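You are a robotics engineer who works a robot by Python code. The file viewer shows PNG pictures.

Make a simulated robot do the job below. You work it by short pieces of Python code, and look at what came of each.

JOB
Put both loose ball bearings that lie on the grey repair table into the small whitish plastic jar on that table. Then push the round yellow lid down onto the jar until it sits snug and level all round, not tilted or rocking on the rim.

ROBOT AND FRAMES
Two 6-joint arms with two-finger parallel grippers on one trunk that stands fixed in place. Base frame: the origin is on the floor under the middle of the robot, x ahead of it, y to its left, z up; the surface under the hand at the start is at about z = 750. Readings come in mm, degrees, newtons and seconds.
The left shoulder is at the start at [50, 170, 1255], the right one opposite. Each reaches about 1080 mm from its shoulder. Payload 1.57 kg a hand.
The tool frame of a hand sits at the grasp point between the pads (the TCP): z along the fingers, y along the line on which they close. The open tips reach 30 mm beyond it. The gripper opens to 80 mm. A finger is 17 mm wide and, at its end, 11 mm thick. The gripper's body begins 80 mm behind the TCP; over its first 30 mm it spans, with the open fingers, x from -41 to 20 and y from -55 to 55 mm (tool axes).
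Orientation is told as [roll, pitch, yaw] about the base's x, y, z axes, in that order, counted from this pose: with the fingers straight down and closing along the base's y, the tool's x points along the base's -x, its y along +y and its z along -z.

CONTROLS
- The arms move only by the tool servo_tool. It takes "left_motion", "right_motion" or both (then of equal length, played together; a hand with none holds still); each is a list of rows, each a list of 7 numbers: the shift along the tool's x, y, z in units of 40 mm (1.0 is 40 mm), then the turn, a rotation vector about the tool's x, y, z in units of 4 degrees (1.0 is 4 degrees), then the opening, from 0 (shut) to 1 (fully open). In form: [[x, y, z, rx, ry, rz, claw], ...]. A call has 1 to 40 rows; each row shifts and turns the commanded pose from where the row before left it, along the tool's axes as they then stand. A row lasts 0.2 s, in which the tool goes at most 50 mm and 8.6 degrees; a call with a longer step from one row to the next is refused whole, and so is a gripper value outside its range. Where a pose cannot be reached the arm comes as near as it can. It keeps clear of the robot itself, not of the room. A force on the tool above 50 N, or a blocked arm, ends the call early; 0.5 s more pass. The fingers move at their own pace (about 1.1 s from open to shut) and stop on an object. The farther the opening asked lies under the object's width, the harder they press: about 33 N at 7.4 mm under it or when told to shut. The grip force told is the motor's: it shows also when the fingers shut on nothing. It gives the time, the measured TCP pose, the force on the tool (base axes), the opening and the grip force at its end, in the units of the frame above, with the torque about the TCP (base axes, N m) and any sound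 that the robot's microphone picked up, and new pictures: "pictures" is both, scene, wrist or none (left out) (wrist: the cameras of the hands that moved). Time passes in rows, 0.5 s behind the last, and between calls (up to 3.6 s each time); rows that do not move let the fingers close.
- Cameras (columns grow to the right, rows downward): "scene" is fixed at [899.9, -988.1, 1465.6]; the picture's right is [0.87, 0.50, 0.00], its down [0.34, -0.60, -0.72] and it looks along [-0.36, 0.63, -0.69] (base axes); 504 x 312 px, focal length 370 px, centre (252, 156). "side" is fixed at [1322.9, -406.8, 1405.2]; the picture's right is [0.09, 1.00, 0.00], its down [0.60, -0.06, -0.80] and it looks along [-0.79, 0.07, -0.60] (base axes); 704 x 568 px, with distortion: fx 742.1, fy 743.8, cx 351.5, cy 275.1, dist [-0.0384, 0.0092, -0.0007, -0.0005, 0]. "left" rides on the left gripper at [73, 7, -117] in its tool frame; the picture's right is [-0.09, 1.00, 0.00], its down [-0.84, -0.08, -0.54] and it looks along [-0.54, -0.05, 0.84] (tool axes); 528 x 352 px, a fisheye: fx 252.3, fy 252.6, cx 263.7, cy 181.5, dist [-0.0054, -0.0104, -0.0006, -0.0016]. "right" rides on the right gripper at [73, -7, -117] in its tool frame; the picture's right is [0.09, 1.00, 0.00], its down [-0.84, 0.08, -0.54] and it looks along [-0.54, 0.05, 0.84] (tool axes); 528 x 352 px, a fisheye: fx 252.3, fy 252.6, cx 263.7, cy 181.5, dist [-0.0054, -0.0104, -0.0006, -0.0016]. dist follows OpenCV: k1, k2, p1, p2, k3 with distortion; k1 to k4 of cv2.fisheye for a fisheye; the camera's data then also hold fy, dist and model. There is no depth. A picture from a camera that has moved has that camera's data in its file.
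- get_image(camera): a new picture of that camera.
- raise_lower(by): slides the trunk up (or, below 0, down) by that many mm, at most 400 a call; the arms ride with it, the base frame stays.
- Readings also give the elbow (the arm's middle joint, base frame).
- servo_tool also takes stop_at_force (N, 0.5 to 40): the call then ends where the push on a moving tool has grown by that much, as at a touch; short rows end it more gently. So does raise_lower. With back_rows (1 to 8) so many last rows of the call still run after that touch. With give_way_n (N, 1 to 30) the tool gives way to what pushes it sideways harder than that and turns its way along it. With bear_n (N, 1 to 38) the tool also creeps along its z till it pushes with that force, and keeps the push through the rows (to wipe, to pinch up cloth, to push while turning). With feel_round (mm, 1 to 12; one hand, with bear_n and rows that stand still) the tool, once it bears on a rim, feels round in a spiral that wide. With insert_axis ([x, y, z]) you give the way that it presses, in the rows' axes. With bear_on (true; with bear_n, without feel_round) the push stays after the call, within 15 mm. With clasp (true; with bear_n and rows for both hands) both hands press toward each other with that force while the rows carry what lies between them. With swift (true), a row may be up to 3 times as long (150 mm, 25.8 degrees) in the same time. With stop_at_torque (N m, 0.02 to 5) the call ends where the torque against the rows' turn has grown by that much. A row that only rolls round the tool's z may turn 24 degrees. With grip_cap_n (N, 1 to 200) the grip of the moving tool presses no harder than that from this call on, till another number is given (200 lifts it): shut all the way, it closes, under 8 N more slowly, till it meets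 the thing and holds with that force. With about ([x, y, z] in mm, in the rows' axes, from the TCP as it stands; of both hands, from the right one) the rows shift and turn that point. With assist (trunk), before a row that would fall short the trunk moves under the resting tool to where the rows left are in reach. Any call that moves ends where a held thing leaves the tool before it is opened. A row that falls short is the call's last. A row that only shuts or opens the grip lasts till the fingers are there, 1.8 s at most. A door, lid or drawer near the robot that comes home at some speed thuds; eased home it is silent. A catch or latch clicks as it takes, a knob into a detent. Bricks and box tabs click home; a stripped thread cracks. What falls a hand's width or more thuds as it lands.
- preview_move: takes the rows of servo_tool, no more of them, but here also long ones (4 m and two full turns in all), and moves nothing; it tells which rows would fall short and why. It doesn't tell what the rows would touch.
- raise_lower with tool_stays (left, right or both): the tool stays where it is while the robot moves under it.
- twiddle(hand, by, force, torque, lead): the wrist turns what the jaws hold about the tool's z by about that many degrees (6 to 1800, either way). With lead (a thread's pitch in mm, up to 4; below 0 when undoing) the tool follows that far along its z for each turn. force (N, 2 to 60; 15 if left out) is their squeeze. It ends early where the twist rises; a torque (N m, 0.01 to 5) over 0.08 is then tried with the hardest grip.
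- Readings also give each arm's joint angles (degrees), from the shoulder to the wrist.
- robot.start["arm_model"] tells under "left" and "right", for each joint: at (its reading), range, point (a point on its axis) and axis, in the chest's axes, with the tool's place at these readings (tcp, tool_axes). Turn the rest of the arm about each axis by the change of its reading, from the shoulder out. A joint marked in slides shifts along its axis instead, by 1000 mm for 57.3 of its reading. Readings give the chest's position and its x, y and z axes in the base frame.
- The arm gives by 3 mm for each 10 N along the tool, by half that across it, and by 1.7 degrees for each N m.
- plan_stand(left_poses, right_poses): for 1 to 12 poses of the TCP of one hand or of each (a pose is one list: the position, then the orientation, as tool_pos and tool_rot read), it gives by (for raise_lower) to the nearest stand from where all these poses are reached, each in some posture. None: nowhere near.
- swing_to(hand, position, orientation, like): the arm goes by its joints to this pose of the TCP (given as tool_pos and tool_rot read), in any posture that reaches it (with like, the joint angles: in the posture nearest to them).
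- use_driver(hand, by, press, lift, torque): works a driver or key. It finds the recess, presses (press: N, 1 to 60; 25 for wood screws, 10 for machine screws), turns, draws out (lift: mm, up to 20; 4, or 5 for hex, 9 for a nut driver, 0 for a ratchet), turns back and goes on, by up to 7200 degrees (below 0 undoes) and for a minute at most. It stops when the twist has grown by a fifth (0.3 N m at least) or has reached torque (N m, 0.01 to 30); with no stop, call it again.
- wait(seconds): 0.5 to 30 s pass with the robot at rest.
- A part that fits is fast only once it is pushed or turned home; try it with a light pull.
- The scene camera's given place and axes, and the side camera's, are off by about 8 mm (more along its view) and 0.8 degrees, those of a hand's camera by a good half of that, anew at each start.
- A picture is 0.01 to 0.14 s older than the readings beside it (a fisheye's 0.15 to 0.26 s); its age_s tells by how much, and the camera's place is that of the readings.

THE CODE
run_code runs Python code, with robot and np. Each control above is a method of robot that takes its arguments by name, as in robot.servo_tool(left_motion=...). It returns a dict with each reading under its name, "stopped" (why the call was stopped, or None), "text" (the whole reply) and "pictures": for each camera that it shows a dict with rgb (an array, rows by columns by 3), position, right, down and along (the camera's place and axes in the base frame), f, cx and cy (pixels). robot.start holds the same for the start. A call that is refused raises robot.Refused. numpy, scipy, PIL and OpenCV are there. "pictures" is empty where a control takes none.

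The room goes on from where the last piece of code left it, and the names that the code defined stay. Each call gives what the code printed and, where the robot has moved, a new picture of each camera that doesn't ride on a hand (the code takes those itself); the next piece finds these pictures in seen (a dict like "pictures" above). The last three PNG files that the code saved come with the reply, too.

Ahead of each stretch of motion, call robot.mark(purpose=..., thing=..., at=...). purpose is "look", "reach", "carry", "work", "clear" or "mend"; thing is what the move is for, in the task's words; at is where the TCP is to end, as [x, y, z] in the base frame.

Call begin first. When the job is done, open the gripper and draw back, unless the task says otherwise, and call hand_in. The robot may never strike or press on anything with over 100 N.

Request:
begin()

```text
The code runs in /workdir/runs/start0.
time_s: 0.0
left_tool_pos: [653.2, -57.3, 1034.1]
left_tool_rot: [0.2, 0.0, 0.0]
left_wrist_force: [0.5, 1.5, 0.3]
left_moment: [0.0, 0.0, -0.02]
left_width: 79.7
left_finger_force: 0.1
left_joint angles: [-20.5, 0.0, 6.4, 7.5, 0.0, -90.0, 20.5]
left_elbow: [557.7, -22.5, 1253.6]
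right_tool_pos: [450.6, -569.8, 1033.6]
right_tool_rot: [0.0, -0.1, 0.0]
right_wrist_force: [-0.4, 0.2, 0.2]
right_moment: [0.0, 0.0, -0.03]
right_width: 79.9
right_finger_force: 0.0
right_joint angles: [44.9, 0.0, 4.7, 4.7, 0.0, -89.9, -44.9]
right_elbow: [378.4, -498.9, 1253.6]
trunk travel left (down, up): [-760.0, 210.0]
chest position: [-0.1, -1.2, 1254.9]
chest axes: [[1.0, 0.0002, -0.0003], [-0.0002, 1.0, 0.0009], [0.0003, -0.0009, 1.0]]
at 0 s; pictures: scene, side
```

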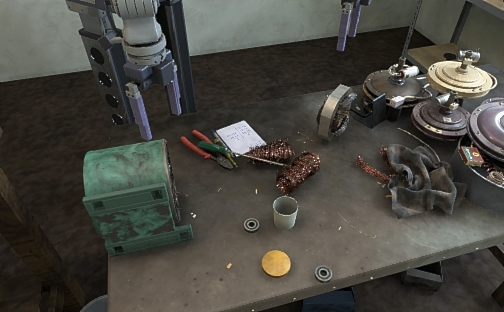

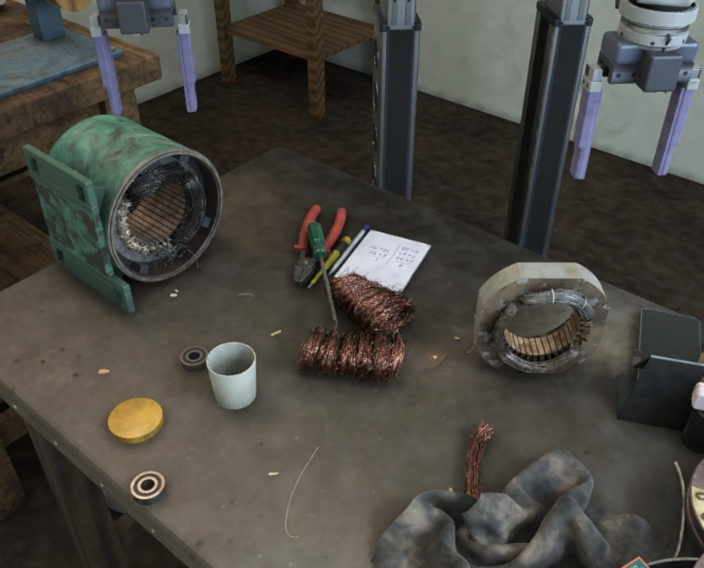

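```python
import cv2, json
from PIL import Image
print(robot.start.keys())
print(json.dumps(robot.start['arm_model'],default=lambda x: np.array(x).tolist()))
P={}
for c in ['scene','side','left','right']:
    r=robot.get_image(camera=c)
    p=r['pictures'][c]; P[c]=p
    print(c,{k:v for k,v in p.items() if k!='rgb'})
def up(img,box,s,name):
    x0,y0,x1,y1=box
    im=cv2.resize(img[y0:y1,x0:x1],None,fx=s,fy=s,interpolation=cv2.INTER_CUBIC)
    Image.fromarray(im).save(name)
up(P['side']['rgb'],(80,320,290,520),5,'a.png')
up(P['scene']['rgb'],(230,185,350,295),8,'b.png')
up(P['right']['rgb'],(0,0,528,352),2,'c.png')
```

```text
dict_keys(['stopped', 'text', 'time_s', 'left_tool_pos', 'left_tool_rot', 'left_wrist_force', 'left_moment', 'left_width', 'left_finger_force', 'left_joint angles', 'left_elbow', 'right_tool_pos', 'right_tool_rot', 'right_wrist_force', 'right_moment', 'right_width', 'right_finger_force', 'right_joint angles', 'right_elbow', 'trunk travel left (down, up)', 'chest position', 'chest axes', 'pictures', 'arm_model'])
{"left": {"at": [-20.52, 0.0, 6.44, 7.52, 0.0, -90.0, 20.53], "range": [[-107.0, 107.0], [0.0, 0.0], [0.0, 14.0], [0.0, 14.0], [-164.0, 164.0], [-115.0, 115.0], [-172.0, 172.0]], "point": [[49.6, 171.0, -109.5], [49.6, 171.1, 0.5], [417.1, 33.5, 0.8], [558.8, -19.5, 0.9], [558.8, -19.5, 0.9], [652.4, -54.6, 0.9], [652.5, -54.6, -64.1]], "axis": [[-0.0003, 0.0009, 1.0], [0.0, 0.0, 0.0], [0.9365, -0.3506, 0.0006], [0.9365, -0.3506, 0.0006], [-0.9365, 0.3506, -0.0006], [-0.3506, -0.9365, 0.0007], [-0.0003, 0.0008, 1.0]], "slides": [false, false, true, true, false, false, false], "tcp": [652.5, -54.7, -219.1], "tool_axes": [[-1.0, -0.0002, -0.0003], [-0.0002, 1.0, -0.0008], [0.0003, -0.0008, -1.0]]}, "right": {"at": [44.91, 0.0, 4.73, 4.73, 0.04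, -89.93, -44.94], "range": [[-107.0, 107.0], [0.0, 0.0], [0.0, 14.0], [0.0, 14.0], [-164.0, 164.0], [-115.0, 115.0], [-172.0, 172.0]], "point": [[49.6, -169.0, -109.2], [49.6, -168.9, 0.8], [306.4, -424.9, 1.1], [379.1, -497.3, 1.2], [379.1, -497.3, 1.2], [449.9, -567.9, 1.3], [450.0, -568.0, -63.7]], "axis": [[0.0003, -0.0009, -1.0], [0.0, 0.0, 0.0], [0.7083, -0.706, 0.0008], [0.7083, -0.706, 0.0008], [0.7083, -0.706, 0.0008], [-0.706, -0.7082, -0.0003], [0.0017, -0.0012, -1.0]], "slides": [false, false, true, true, false, false, false], "tcp": [450.3, -568.2, -218.7], "tool_axes": [[-1.0, -0.0005, -0.0017], [-0.0005, 1.0, -0.0012], [0.0017, -0.0012, -1.0]]}}
scene {'position': array([ 899.9, -988.1, 1465.6]), 'right': array([0.8687, 0.4953, 0.    ]), 'down': array([ 0.3416, -0.5991, -0.7242]), 'along': array([-0.3587,  0.6291, -0.6896]), 'f': 370.0, 'cx': 252.0, 'cy': 156.0, 'age_s': 0.099}
side {'position': array([1322.9, -406.8, 1405.2]), 'right': array([0.0926, 0.9957, 0.    ]), 'down': array([ 0.6011, -0.0559, -0.7972]), 'along': array([-0.7938,  0.0738, -0.6037]), 'f': 742.1, 'cx': 351.5, 'cy': 275.1, 'fy': 743.8, 'dist': array([-0.0384,  0.0092, -0.0007, -0.0005,  0.    ]), 'model': 'radial', 'age_s': 0.07}
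left {'position': array([ 580.7,  -49.9, 1151.8]), 'right': array([0.091 , 0.9959, 0.0015]), 'down': array([ 0.8369, -0.0773,  0.5417]), 'along': array([ 0.5396, -0.048 , -0.8405]), 'f': 252.3, 'cx': 263.7, 'cy': 181.5, 'fy': 252.6, 'dist': array([-0.0054, -0.0104, -0.0006, -0.0016]), 'model': 'fisheye', 'age_s': 0.227}
right {'position': array([ 377.6, -577. , 1152.5]), 'right': array([-0.0917,  0.9958,  0.    ]), 'down': array([0.8355, 0.077 , 0.5441]), 'along': array([ 0.5417,  0.0499, -0.8391]), 'f': 252.3, 'cx': 263.7, 'cy': 181.5, 'fy': 252.6, 'dist': array([-0.0054, -0.0104, -0.0006, -0.0016]), 'model': 'fisheye', 'age_s': 0.225}
at 0 s; pictures: a.png, b.png, c.png
```

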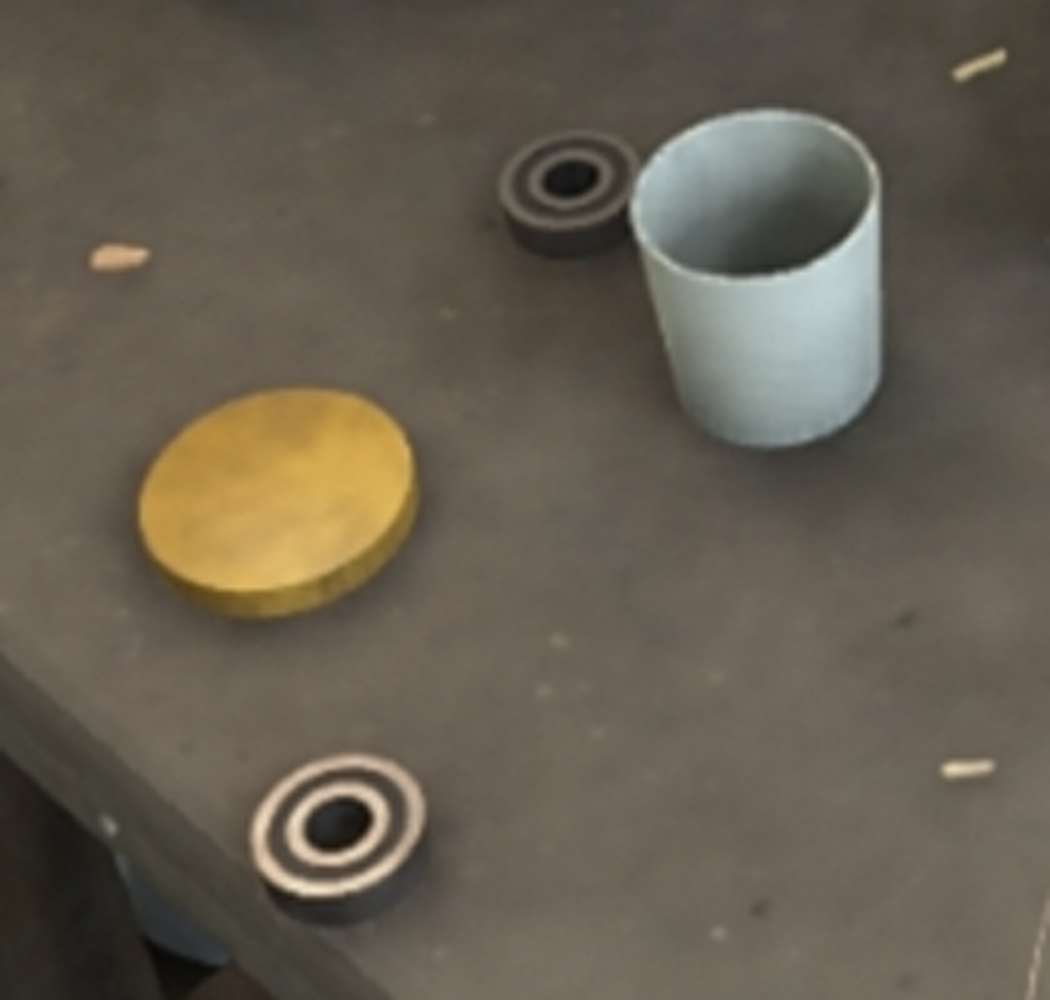

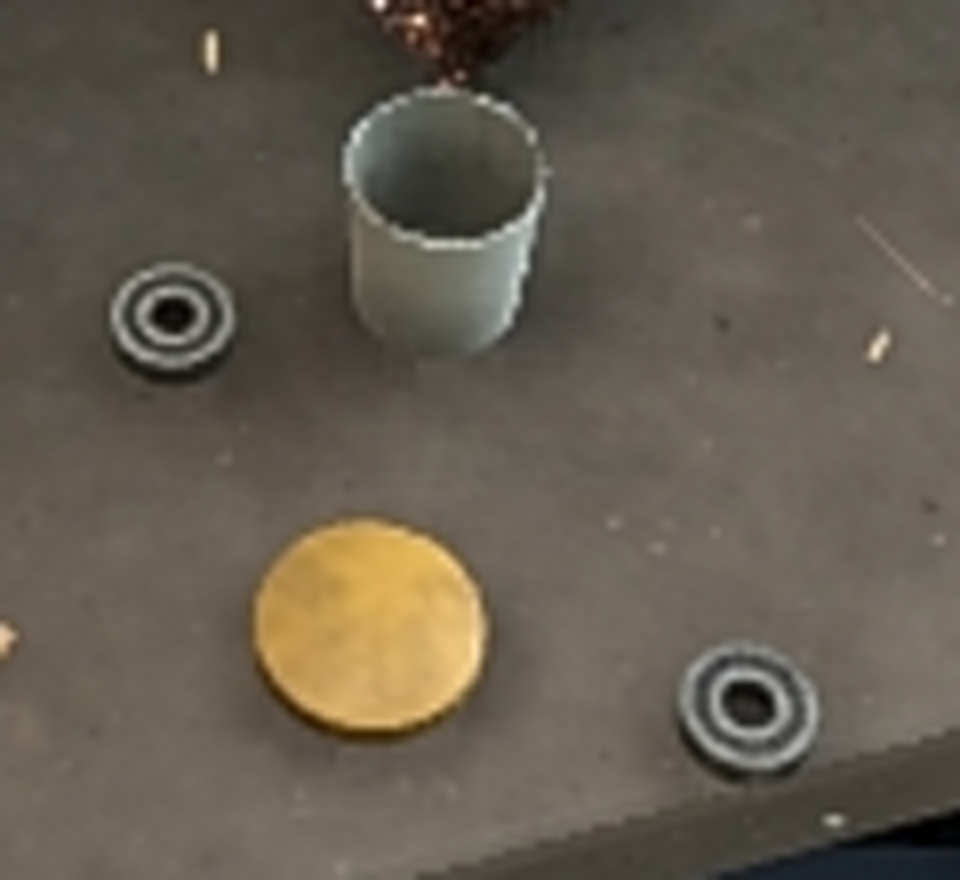

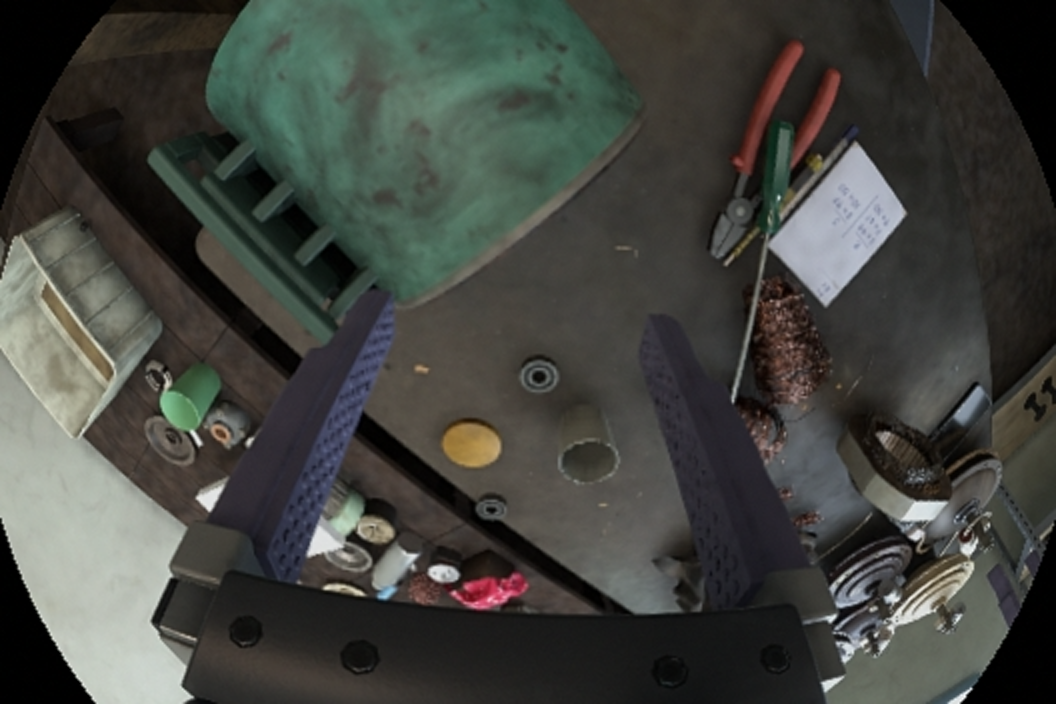

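```python
from scipy.spatial.transform import Rotation as Rot
from scipy.optimize import least_squares
def Km(p): return np.array([[p['f'],0,p['cx']],[0,p.get('fy',p['f']),p['cy']],[0,0,1.]])
def Rm(p):
    R=np.array([p['right'],p['down'],p['along']],float)
    u,s,vt=np.linalg.svd(R); return u@vt
def ray(p,uv):
    uv=np.array(uv,float).reshape(-1,1,2)
    m=p.get('model')
    if m=='fisheye': n=cv2.fisheye.undistortPoints(uv,Km(p),np.array(p['dist'],float))
    elif m: n=cv2.undistortPoints(uv,Km(p),np.array(p['dist'],float))
    else: n=cv2.undistortPoints(uv,Km(p),None)
    n=n.reshape(-1,2); d=np.c_[n,np.ones(len(n))]@Rm(p)
    return d/np.linalg.norm(d,axis=1,keepdims=True)
def proj(p,X):
    X=np.array(X,float).reshape(-1,3); c=(X-p['position'])@Rm(p).T
    m=p.get('model')
    if m=='fisheye': uv,_=cv2.fisheye.projectPoints(c.reshape(-1,1,3),np.zeros(3),np.zeros(3),Km(p),np.array(p['dist'],float))
    else: uv,_=cv2.projectPoints(c.reshape(-1,1,3),np.zeros(3),np.zeros(3),Km(p),np.array(p['dist'],float) if m else None)
    return uv.reshape(-1,2)
def onz(p,uv,z):
    d=ray(p,uv); return p['position']+d*((z-p['position'][2])/d[:,2:3])
def tri(obs):
    A=np.zeros((3,3));b=np.zeros(3)
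    for p,uv in obs:
        d=ray(p,uv)[0];M=np.eye(3)-np.outer(d,d);A+=M;b+=M@p['position']
    X=np.linalg.solve(A,b)
    return X.round(1),[ (proj(p,X)[0]-uv).round(1).tolist() for p,uv in obs]
fs=lambda x,y:(80+(x+.5)/5-.5,320+(y+.5)/5-.5)
fc=lambda x,y:(230+(x+.5)/8-.5,185+(y+.5)/8-.5)
fr=lambda x,y:((x+.5)/2-.5,(y+.5)/2-.5)
O={'b1':(fs(570,178),fc(173,315),fr(539,374)),'b2':(fs(338,825),fc(749,706),fr(491,508)),'lid':(fs(277,489),fc(371,624),fr(472,445)),'jar':(fs(756,196),fc(445,167),fr(589,461))}
for k,o in O.items():
    print(k,tri(list(zip([P['side'],P['scene'],P['right']],o))), tri(list(zip([P['side'],P['scene']],o[:2]))))
print(np.linalg.norm(np.diff(onz(P['side'],[fs(250,840),fs(427,808)],762),axis=0)))
print(np.linalg.norm(np.diff(onz(P['scene'],[fc(111,316),fc(235,316)],762),axis=0)))
print(np.linalg.norm(np.diff(onz(P['scene'],[fc(254,622),fc(488,626)],762),axis=0)))
print(np.linalg.norm(np.diff(onz(P['scene'],[fc(343,165),fc(548,170)],820),axis=0)))
r=robot.preview_move(right_motion=[[0,0,6,0,0,0,1]]);print(r['text'])
r=robot.preview_move(right_motion=[[-6,0,0,0,0,0,1],[0,0,1,0,0,0,1],[0,0,1,0,0,0,1],[0,0,1,0,0,0,1],[0,0,1,0,0,0,1],[0,0,1,0,0,0,1],[0,0,1,0,0,0,1]]);print(r['text'])
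up(P['left']['rgb'],(0,0,528,352),2,'c.png')
up(P['side']['rgb'],(0,0,704,568),2,'a.png')
up(P['scene']['rgb'],(0,0,504,312),3,'b.png')
```

```text
b1 (array([ 639.3, -542.5,  766.2]), [[-2.1, 5.6], [-1.7, -2.9], [0.0, 0.8]]) (array([ 641.7, -543.1,  769.3]), [[-3.0, 5.2], [-0.9, -3.1]])
b2 (array([ 830.6, -577.2,  767.1]), [[-3.7, 5.7], [-1.9, -2.7], [0.5, 0.5]]) (array([ 831.6, -576.8,  768.9]), [[-3.7, 5.4], [-1.2, -3.0]])
lid (array([ 734.5, -602.3,  765. ]), [[-2.9, 5.5], [-1.6, -3.0], [0.0, 0.4]]) (array([ 735.8, -602.5,  767. ]), [[-3.5, 5.2], [-1.1, -3.2]])
jar (array([ 699.4, -490.1,  813.8]), [[-2.6, 5.3], [-1.0, -2.8], [-0.0, 0.2]]) (array([ 700. , -490.4,  814.6]), [[-2.9, 5.1], [-0.8, -2.8]])
36.560914010916385
35.82176708643948
61.8838922168644
56.76251585981907
right hand would fall short: row 1 (row 1: the arm can't take that pose from this posture; short by 239.0 mm and 0.0 degrees; no clear posture reaches the last pose from here; with assist the robot looks for a place from which the rows are in reach)
right hand would fall short: row 2, 3, 4, 5, 6, 7 (row 2: the arm can't take that pose from this posture; short by 41.0 mm and 0.0 degrees; no clear posture reaches the last pose from here; with assist the robot looks for a place from which the rows are in reach)
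at 0 s; pictures: scene, side, c.png, a.png, b.png
```

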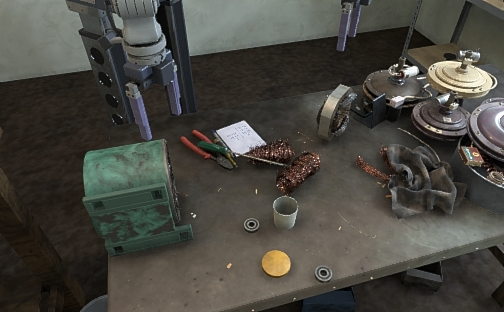

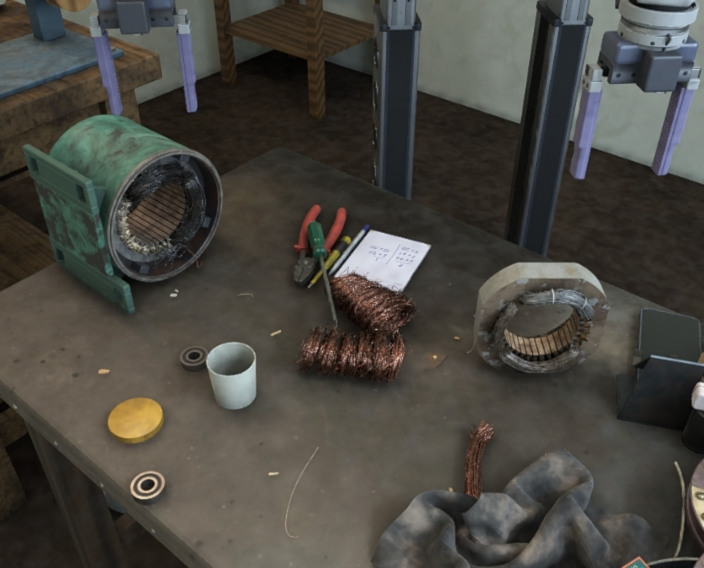

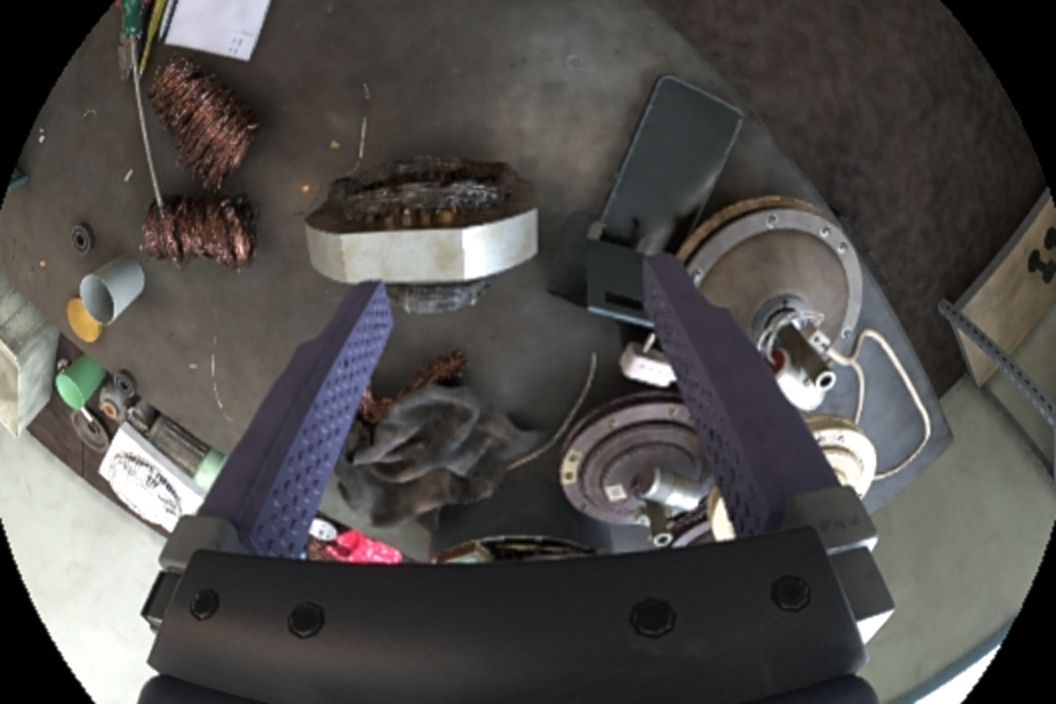

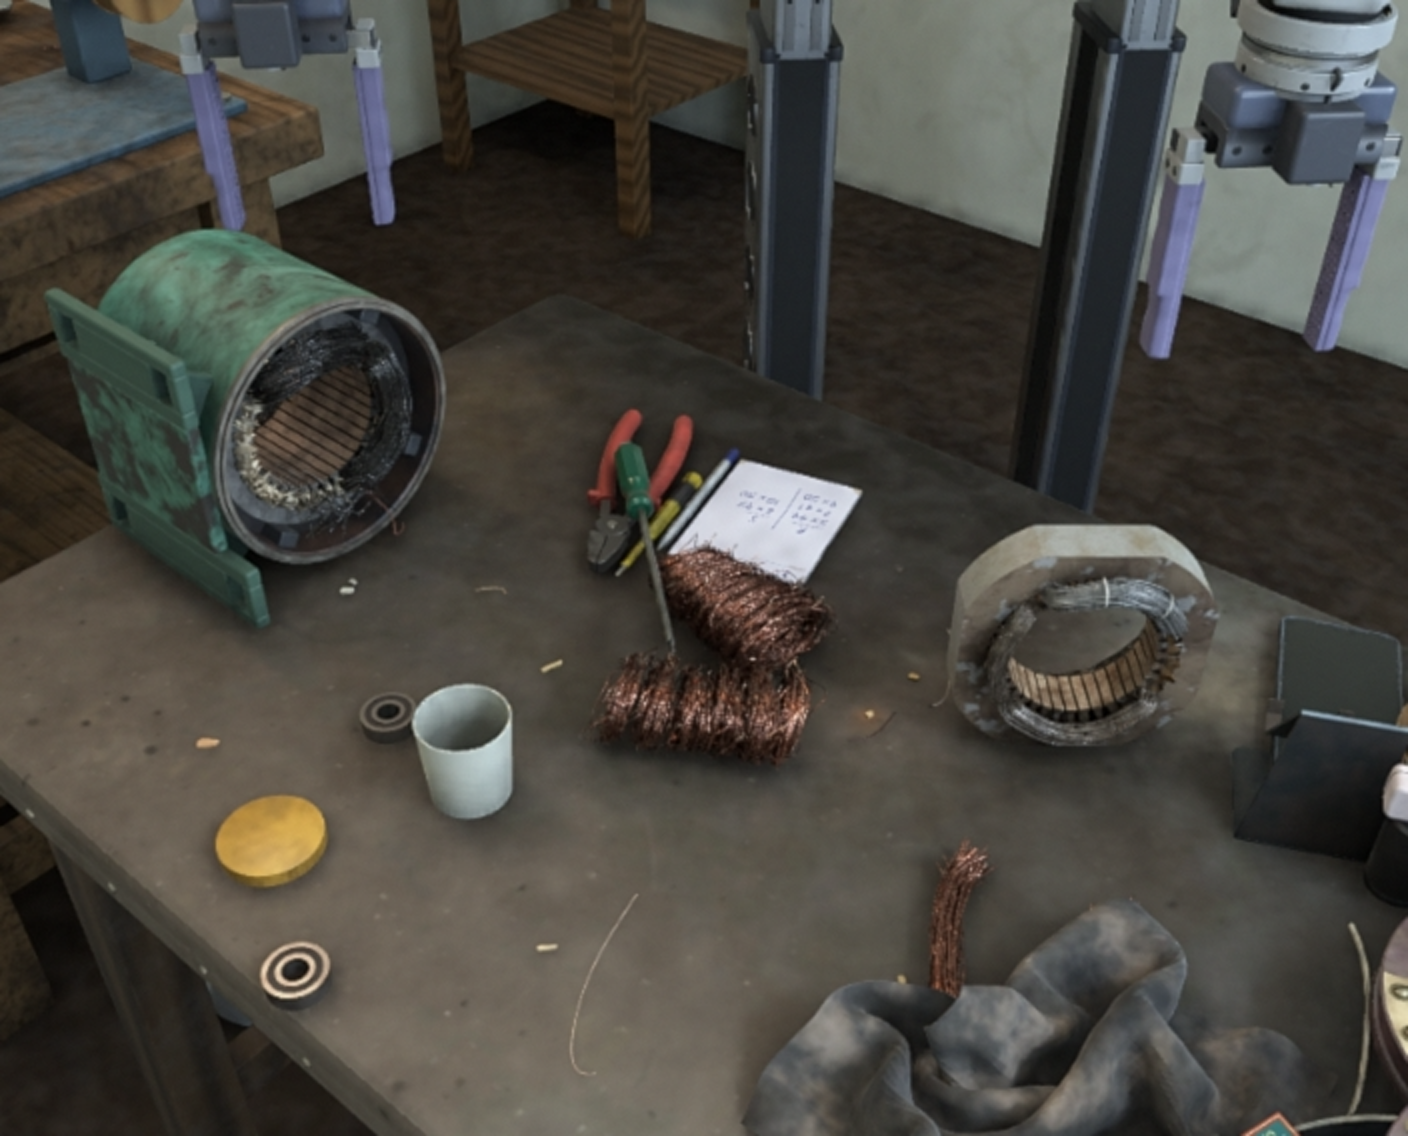

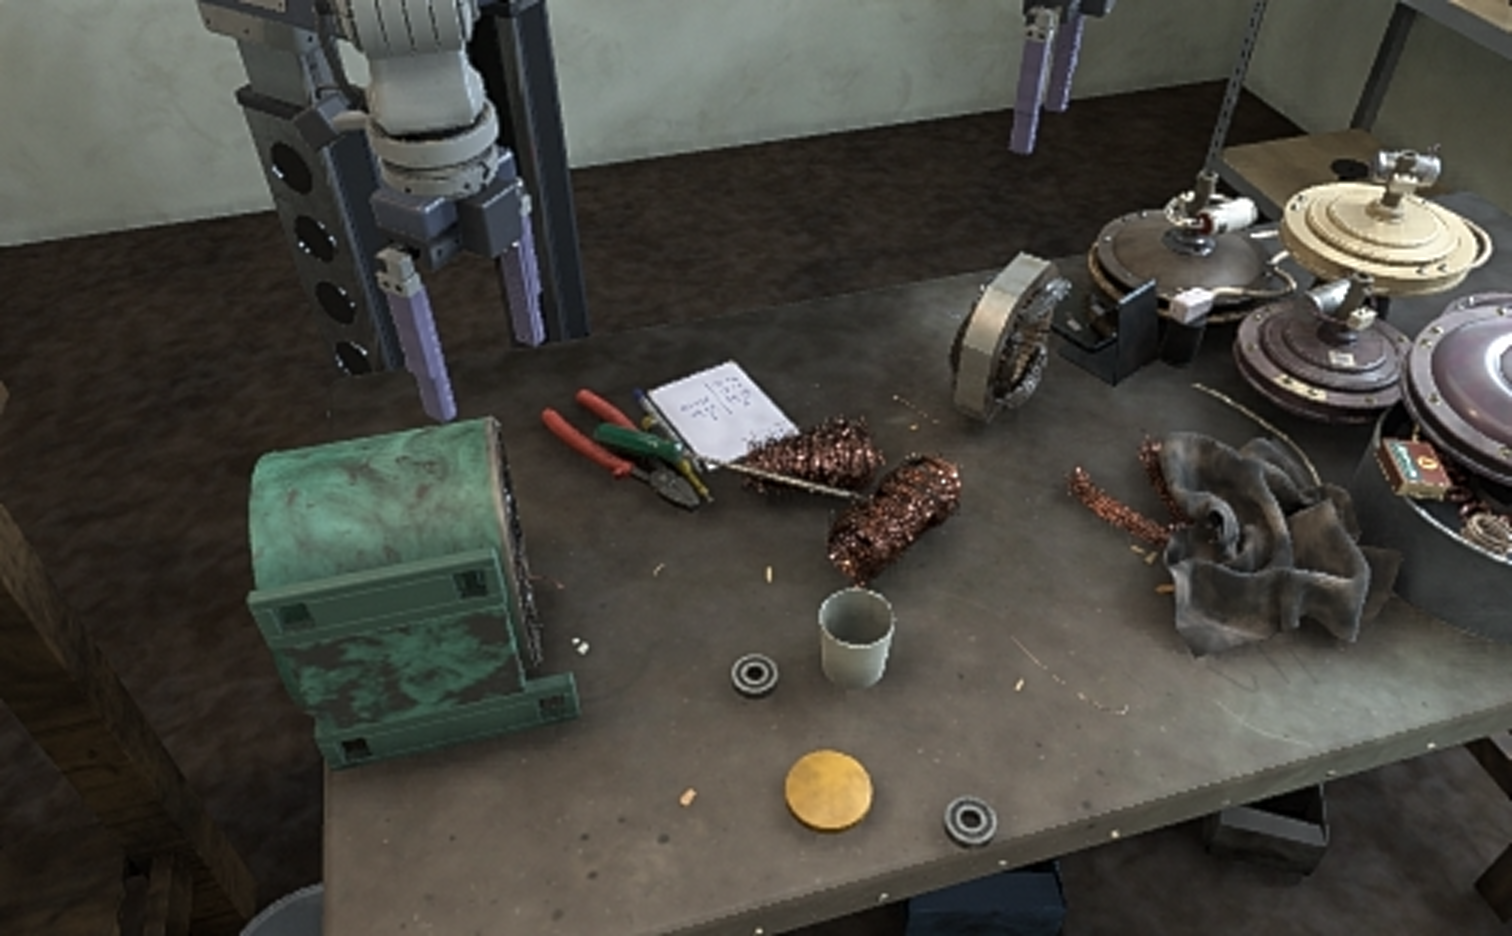

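```python
f2=lambda x,y:((x+.5)/2-.5,(y+.5)/2-.5)
f3=lambda x,y:((x+.5)/3-.5,(y+.5)/3-.5)
print('near edge side',onz(P['side'],[f2(560,294),f2(820,400),f2(1090,513),f2(1290,600)],750).round())
print('near edge scene',onz(P['scene'],[f3(590,340),f3(800,303),f3(1085,258)],750).round())
print('near edge left',onz(P['left'],[f2(640,2),f2(750,112),f2(860,255),f2(952,440)],750).round())
print('far edge scene',onz(P['scene'],[f3(700,920),f3(1000,846),f3(1500,703)],750).round())
print('far edge side',onz(P['side'],[f2(0,765),f2(260,985),f2(430,1130)],750).round())
print('shelf',onz(P['left'],[f2(940,302),f2(1020,395)],750).round(),onz(P['left'],[f2(940,302)],300).round(),onz(P['left'],[f2(940,302)],0).round())
print('stator top',tri([(P['side'],f2(1095,540)),(P['scene'],f3(1000,295)),(P['left'],f2(402,255))]))
print('motor top',tri([(P['side'],f2(335,300)),(P['scene'],f3(498,470))]))
for dz in [-0.25,0.1,0.25,0.5]:
    print(dz,robot.preview_move(right_motion=[[0,0,dz,0,0,0,1]])['text'])
print(robot.plan_stand(right_poses=[[639,-542,783,0,0,0],[831,-577,783,0,0,0],[735,-602,783,0,0,0]])['text'])
print(robot.preview_move(right_motion=[[-(836-450.6)/40,(-580+569.8)/40,0,0,0,0,1]])['text'])
```

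```text
near edge side [[  48. -425.  750.]
 [ 261. -209.  750.]
 [ 442.  -30.  750.]
 [ 557.   80.  750.]]
near edge scene [[ 275. -250.  750.]
 [ 437.  -80.  750.]
 [ 683.  165.  750.]]
near edge left [[ 524.   41.  750.]
 [ 613.  129.  750.]
 [ 743.  263.  750.]
 [1033.  548.  750.]]
far edge scene [[ 708. -726.  750.]
 [ 860. -580.  750.]
 [1150. -279.  750.]]
far edge side [[ 640. -780.  750.]
 [ 819. -596.  750.]
 [ 912. -502.  750.]]
shelf [[799. 405. 750.]
 [971. 705. 750.]] [[1043.  914.  300.]] [[1206. 1254.    0.]]
stator top (array([ 669.5, -128.1,  886.2]), [[-7.4, 10.0], [0.7, -5.0], [0.9, -1.9]])
motor top (array([ 449.7, -575.2,  939. ]), [[-6.9, 14.5], [-1.7, -9.7]])
-0.25 right hand would fall short: row 1 (row 1: the arm can't take that pose from this posture; short by 10.0 mm and 0.0 degrees; no clear posture reaches the last pose from here; with assist the robot looks for a place from which the rows are in reach)
0.1 right hand would fall short: row 1 (row 1: the arm can't take that pose from this posture; short by 4.0 mm and 0.0 degrees; no clear posture reaches the last pose from here; with assist the robot looks for a place from which the rows are in reach)
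0.25 right hand would fall short: row 1 (row 1: the arm can't take that pose from this posture; short by 10.0 mm and 0.0 degrees; no clear posture reaches the last pose from here; with assist the robot looks for a place from which the rows are in reach)
0.5 right hand would fall short: row 1 (row 1: the arm can't take that pose from this posture; short by 20.0 mm and 0.0 degrees; no clear posture reaches the last pose from here; with assist the robot looks for a place from which the rows are in reach)
by: None
right hand would fall short: row 1 (row 1: joint 2, 3 at its end (1 is at the shoulder); short by 13.0 mm and 0.0 degrees; no clear posture reaches the last pose from here; with assist the robot looks for a place from which the rows are in reach)
at 0 s; pictures: scene, side
```

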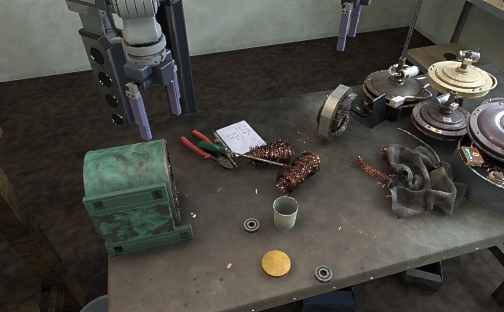

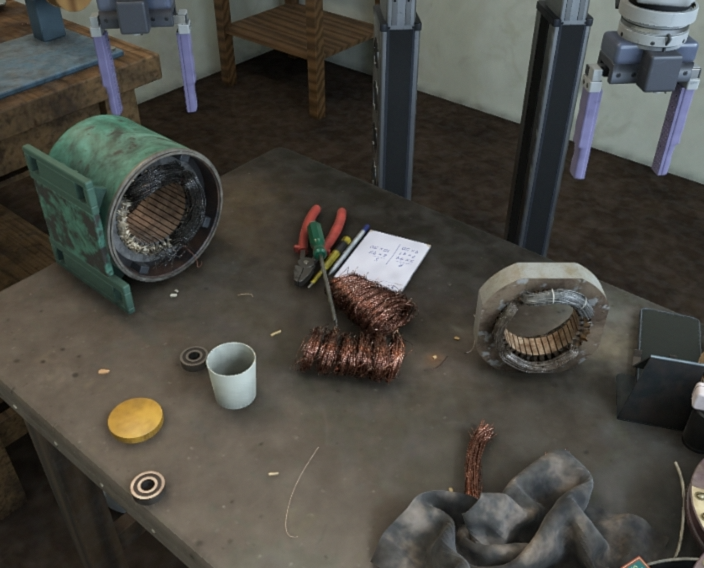

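```python
R0=np.diag([-1.,1,-1])
def Rt(rot): return Rot.from_euler('xyz',rot,degrees=True).as_matrix()@R0
S=dict(robot.start)
def upd(r,show=True):
    S.update({k:v for k,v in r.items() if k not in('pictures',)})
    if show: print('\n'.join(l for l in r['text'].split('\n') if not any(w in l for w in['elbow','chest axes','left_w','left_m','left_f','left_j'])))
    return r
def rows(hand,pos,rot,g0,g1,n=None,vmax=36):
    p0=np.array(S[hand+'_tool_pos'],float);Ra=Rt(S[hand+'_tool_rot']);Rb=Ra if rot is None else Rt(rot)
    pos=np.array(list(pos)+([p0[2]] if len(pos)==2 else []),float)
    rv=Rot.from_matrix(Ra.T@Rb).as_rotvec()
    if n is None: n=int(max(2,np.ceil(np.linalg.norm(pos-p0)*1.5/vmax),np.ceil(np.degrees(np.linalg.norm(rv))*1.5/7)))
    t=np.linspace(0,1,n+1);s=3*t**2-2*t**3;out=[]
    for i in range(n):
        Rc=Ra@Rot.from_rotvec(rv*s[i]).as_matrix();ds=s[i+1]-s[i]
        out.append(list(Rc.T@(pos-p0)*ds/40)+list(np.degrees(rv)*ds/4)+[g1])
    return np.array(out).tolist()
VIEWS=[]
def shot(c='right',n=4):
    ps=[robot.get_image(camera=c)['pictures'][c] for i in range(n)]
    p=dict(ps[-1]);p['rgb']=np.mean([q['rgb'].astype(float) for q in ps],axis=0).round().astype(np.uint8)
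    p['tcp']=np.array(S['right_tool_pos']);p['rot']=np.array(S['right_tool_rot']);p['cam']=c
    VIEWS.append(p);return p
v0=shot('right');s0=shot('side');c0=shot('scene')
rr=rows('right',[639,-542],None,1,0.7,n=10);ll=rows('left',[475,130],None,1,1,n=10)
print(robot.preview_move(left_motion=ll,right_motion=rr)['text'])
robot.mark(purpose='reach',thing='ball bearing next to the jar',at=[639,-542,783])
upd(robot.servo_tool(left_motion=ll,right_motion=rr))
v1=shot('right');l1=shot('left')
up(v1['rgb'],(0,0,528,352),2,'a.png');up(l1['rgb'],(0,0,528,352),2,'b.png')
```

```text
every row is in reach
time_s: 3.0
left_tool_pos: [476.2, 129.4, 1035.3]
left_tool_rot: [0.2, 0.0, 0.0]
right_tool_pos: [639.3, -541.2, 1034.3]
right_tool_rot: [0.1, 0.0, 0.0]
right_wrist_force: [0.0, 0.3, 0.0]
right_moment: [0.0, 0.02, -0.02]
right_width: 55.4
right_finger_force: 0.1
right_joint angles: [32.2, 0.0, 8.5, 8.5, 0.1, -90.0, -32.3]
left joints allow a turn about the tool's z of: [170.0, -160.0]
right joints allow a turn about the tool's z of: [200.0, -140.0]
trunk travel left (down, up): [-760.0, 210.0]
chest position: [-0.1, -0.8, 1254.9]
at 3 s; pictures: scene, side, a.png, b.png
```

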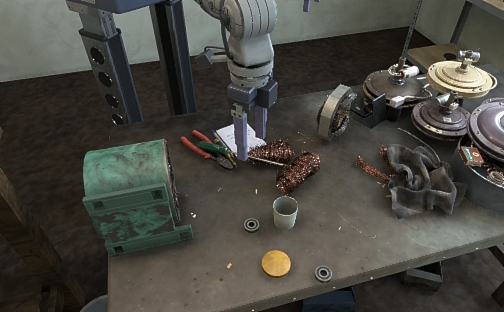

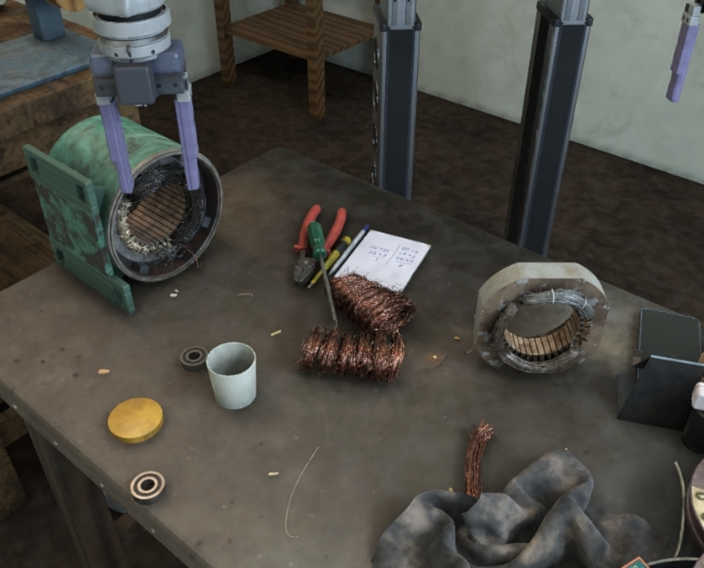

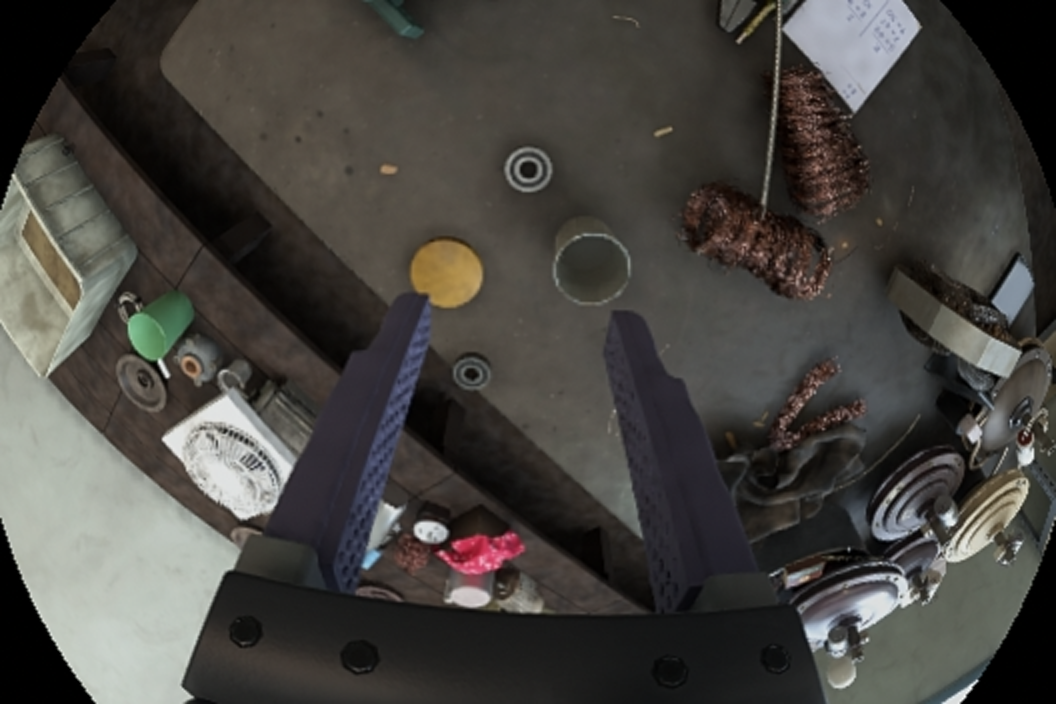

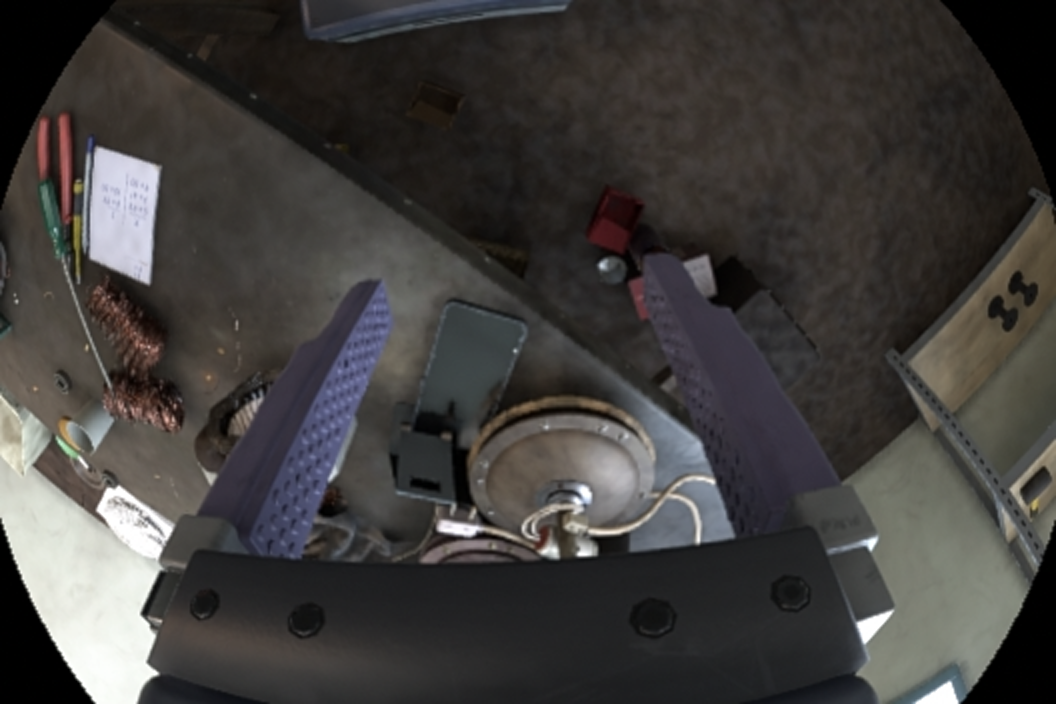

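```python
for k,a,b in [('b1',(539,374),(528,169)),('b2',(491,508),(472,371)),('lid',(472,445),(447,273)),('jar',(589,461),(592,268))]:
    print(k,tri([(v0,fr(*a)),(v1,fr(*b))]))
print(proj(l1,[[476,129,750],[476,75,750],[476,185,750]])*2)
upd(robot.raise_lower(by=-205))
v2=shot('right');s2=shot('side');c2=shot('scene')
up(v2['rgb'],(0,0,528,352),3,'a.png')
```

```text
b1 (array([ 640.4, -541.6,  761.8]), [[0.4, -0.0], [-0.5, 0.0]])
b2 (array([ 825.2, -576.9,  769.9]), [[0.7, -0.1], [-0.8, 0.1]])
lid (array([ 731.9, -601.2,  766.2]), [[0.6, -0.1], [-0.7, 0.1]])
jar (array([ 697.5, -490. ,  815.3]), [[0.3, 0.0], [-0.4, -0.0]])
[[524.04165529 165.58904924]
 [456.7916049  172.76876081]
 [594.38417422 160.59815595]]
time_s: 5.7
left_tool_pos: [475.3, 131.6, 829.3]
left_tool_rot: [0.2, 0.0, 0.0]
right_tool_pos: [638.2, -541.5, 828.4]
right_tool_rot: [0.1, 0.0, 0.0]
right_wrist_force: [0.6, 0.3, 0.9]
right_moment: [0.01, -0.02, 0.01]
right_width: 55.4
right_finger_force: 0.1
right_joint angles: [32.2, 0.0, 8.4, 8.4, 0.1, -90.0, -32.3]
trunk travel left (down, up): [-555.0, 415.0]
chest position: [-0.3, -1.4, 1048.4]
at 6 s; pictures: scene, side, a.png
```

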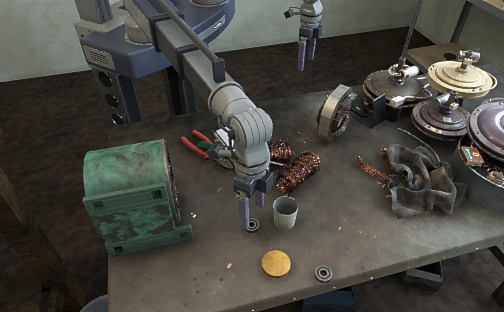

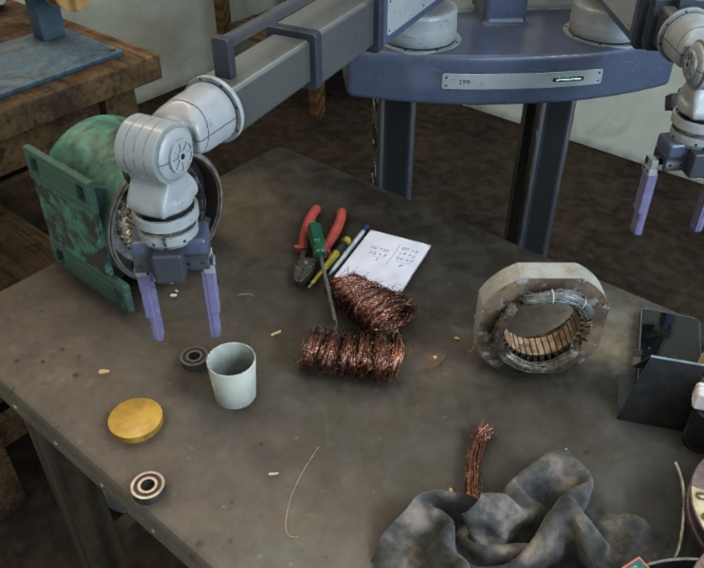

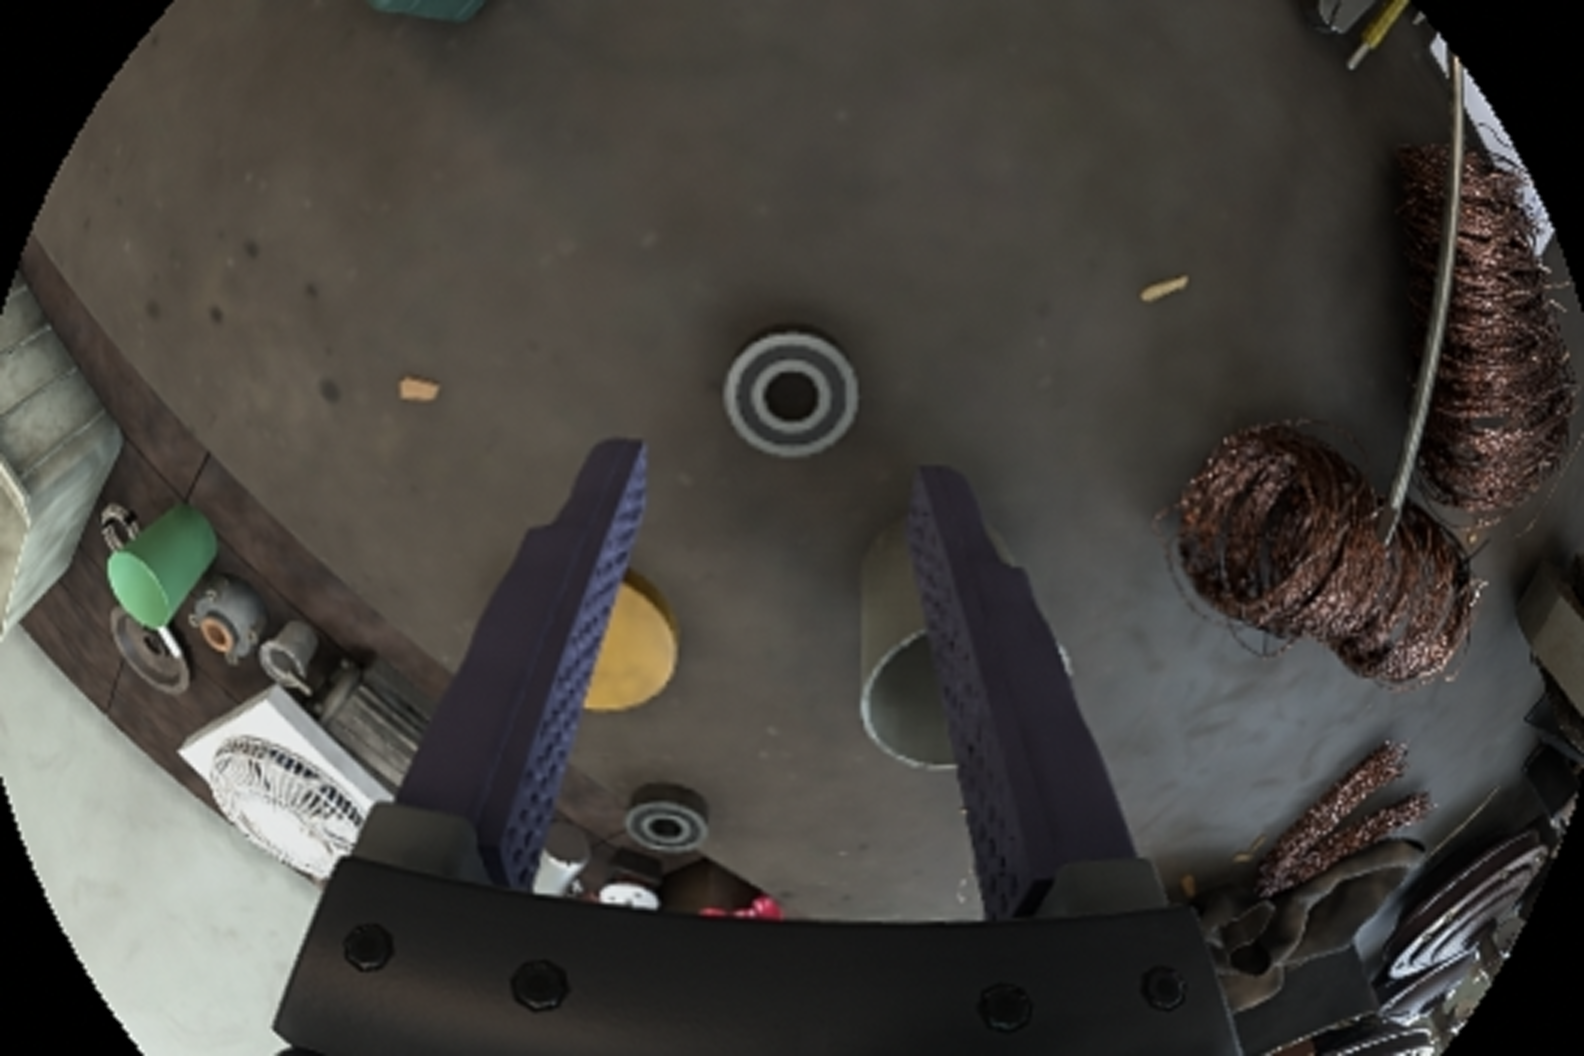

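```python
def tool2base(p,pts): return p['tcp']+np.array(pts,float)@Rt(p['rot']).T
def ov(p,box,s,name,pts=None,gain=1.0,curves=None):
    x0,y0,x1,y1=box
    im=np.clip(p['rgb'][y0:y1,x0:x1].astype(float)*gain,0,255).astype(np.uint8)
    im=cv2.resize(im,None,fx=s,fy=s,interpolation=cv2.INTER_CUBIC)
    if pts is not None:
        for u,v in proj(p,pts): cv2.circle(im,(int(round((u-x0+.5)*s-.5)),int(round((v-y0+.5)*s-.5))),2,(255,0,0),-1)
    Image.fromarray(im).save(name)
tips=lambda w:[[sx*8.5,sy*(w/2+t),30] for sx in(-1,1) for sy in(-1,1) for t in(0,11)]
ov(v2,(180,95,350,200),8,'a.png',tool2base(v2,tips(55.4)),gain=2)
ov(s2,(125,290,275,420),8,'b.png',tool2base(s2,tips(55.4)),gain=1.3)
ov(c2,(225,185,310,245),12,'c.png',tool2base(c2,tips(55.4)),gain=1.3)
print(tri([(v0,fr(539,374)),(v1,fr(528,169)),(v2,f3(791,395))]))
print(tri([(v0,fr(491,508)),(v1,fr(472,371)),(v2,f3(666,826))]))
print(tri([(v0,fr(421,369)),(v1,fr(388,169)),(v2,f3(419,389))]))
```

```text
(array([ 639.6, -541.3,  761.7]), [[0.6, -0.4], [-0.3, -0.5], [-0.8, 2.0]])
(array([ 833.8, -576.8,  758.8]), [[0.8, -1.3], [-0.4, 0.6], [-0.8, 1.6]])
(array([ 648.4, -653.3,  752.1]), [[1.1, -1.4], [-0.0, 0.1], [-2.4, 2.7]])
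at 6 s; pictures: a.png, b.png, c.png
```

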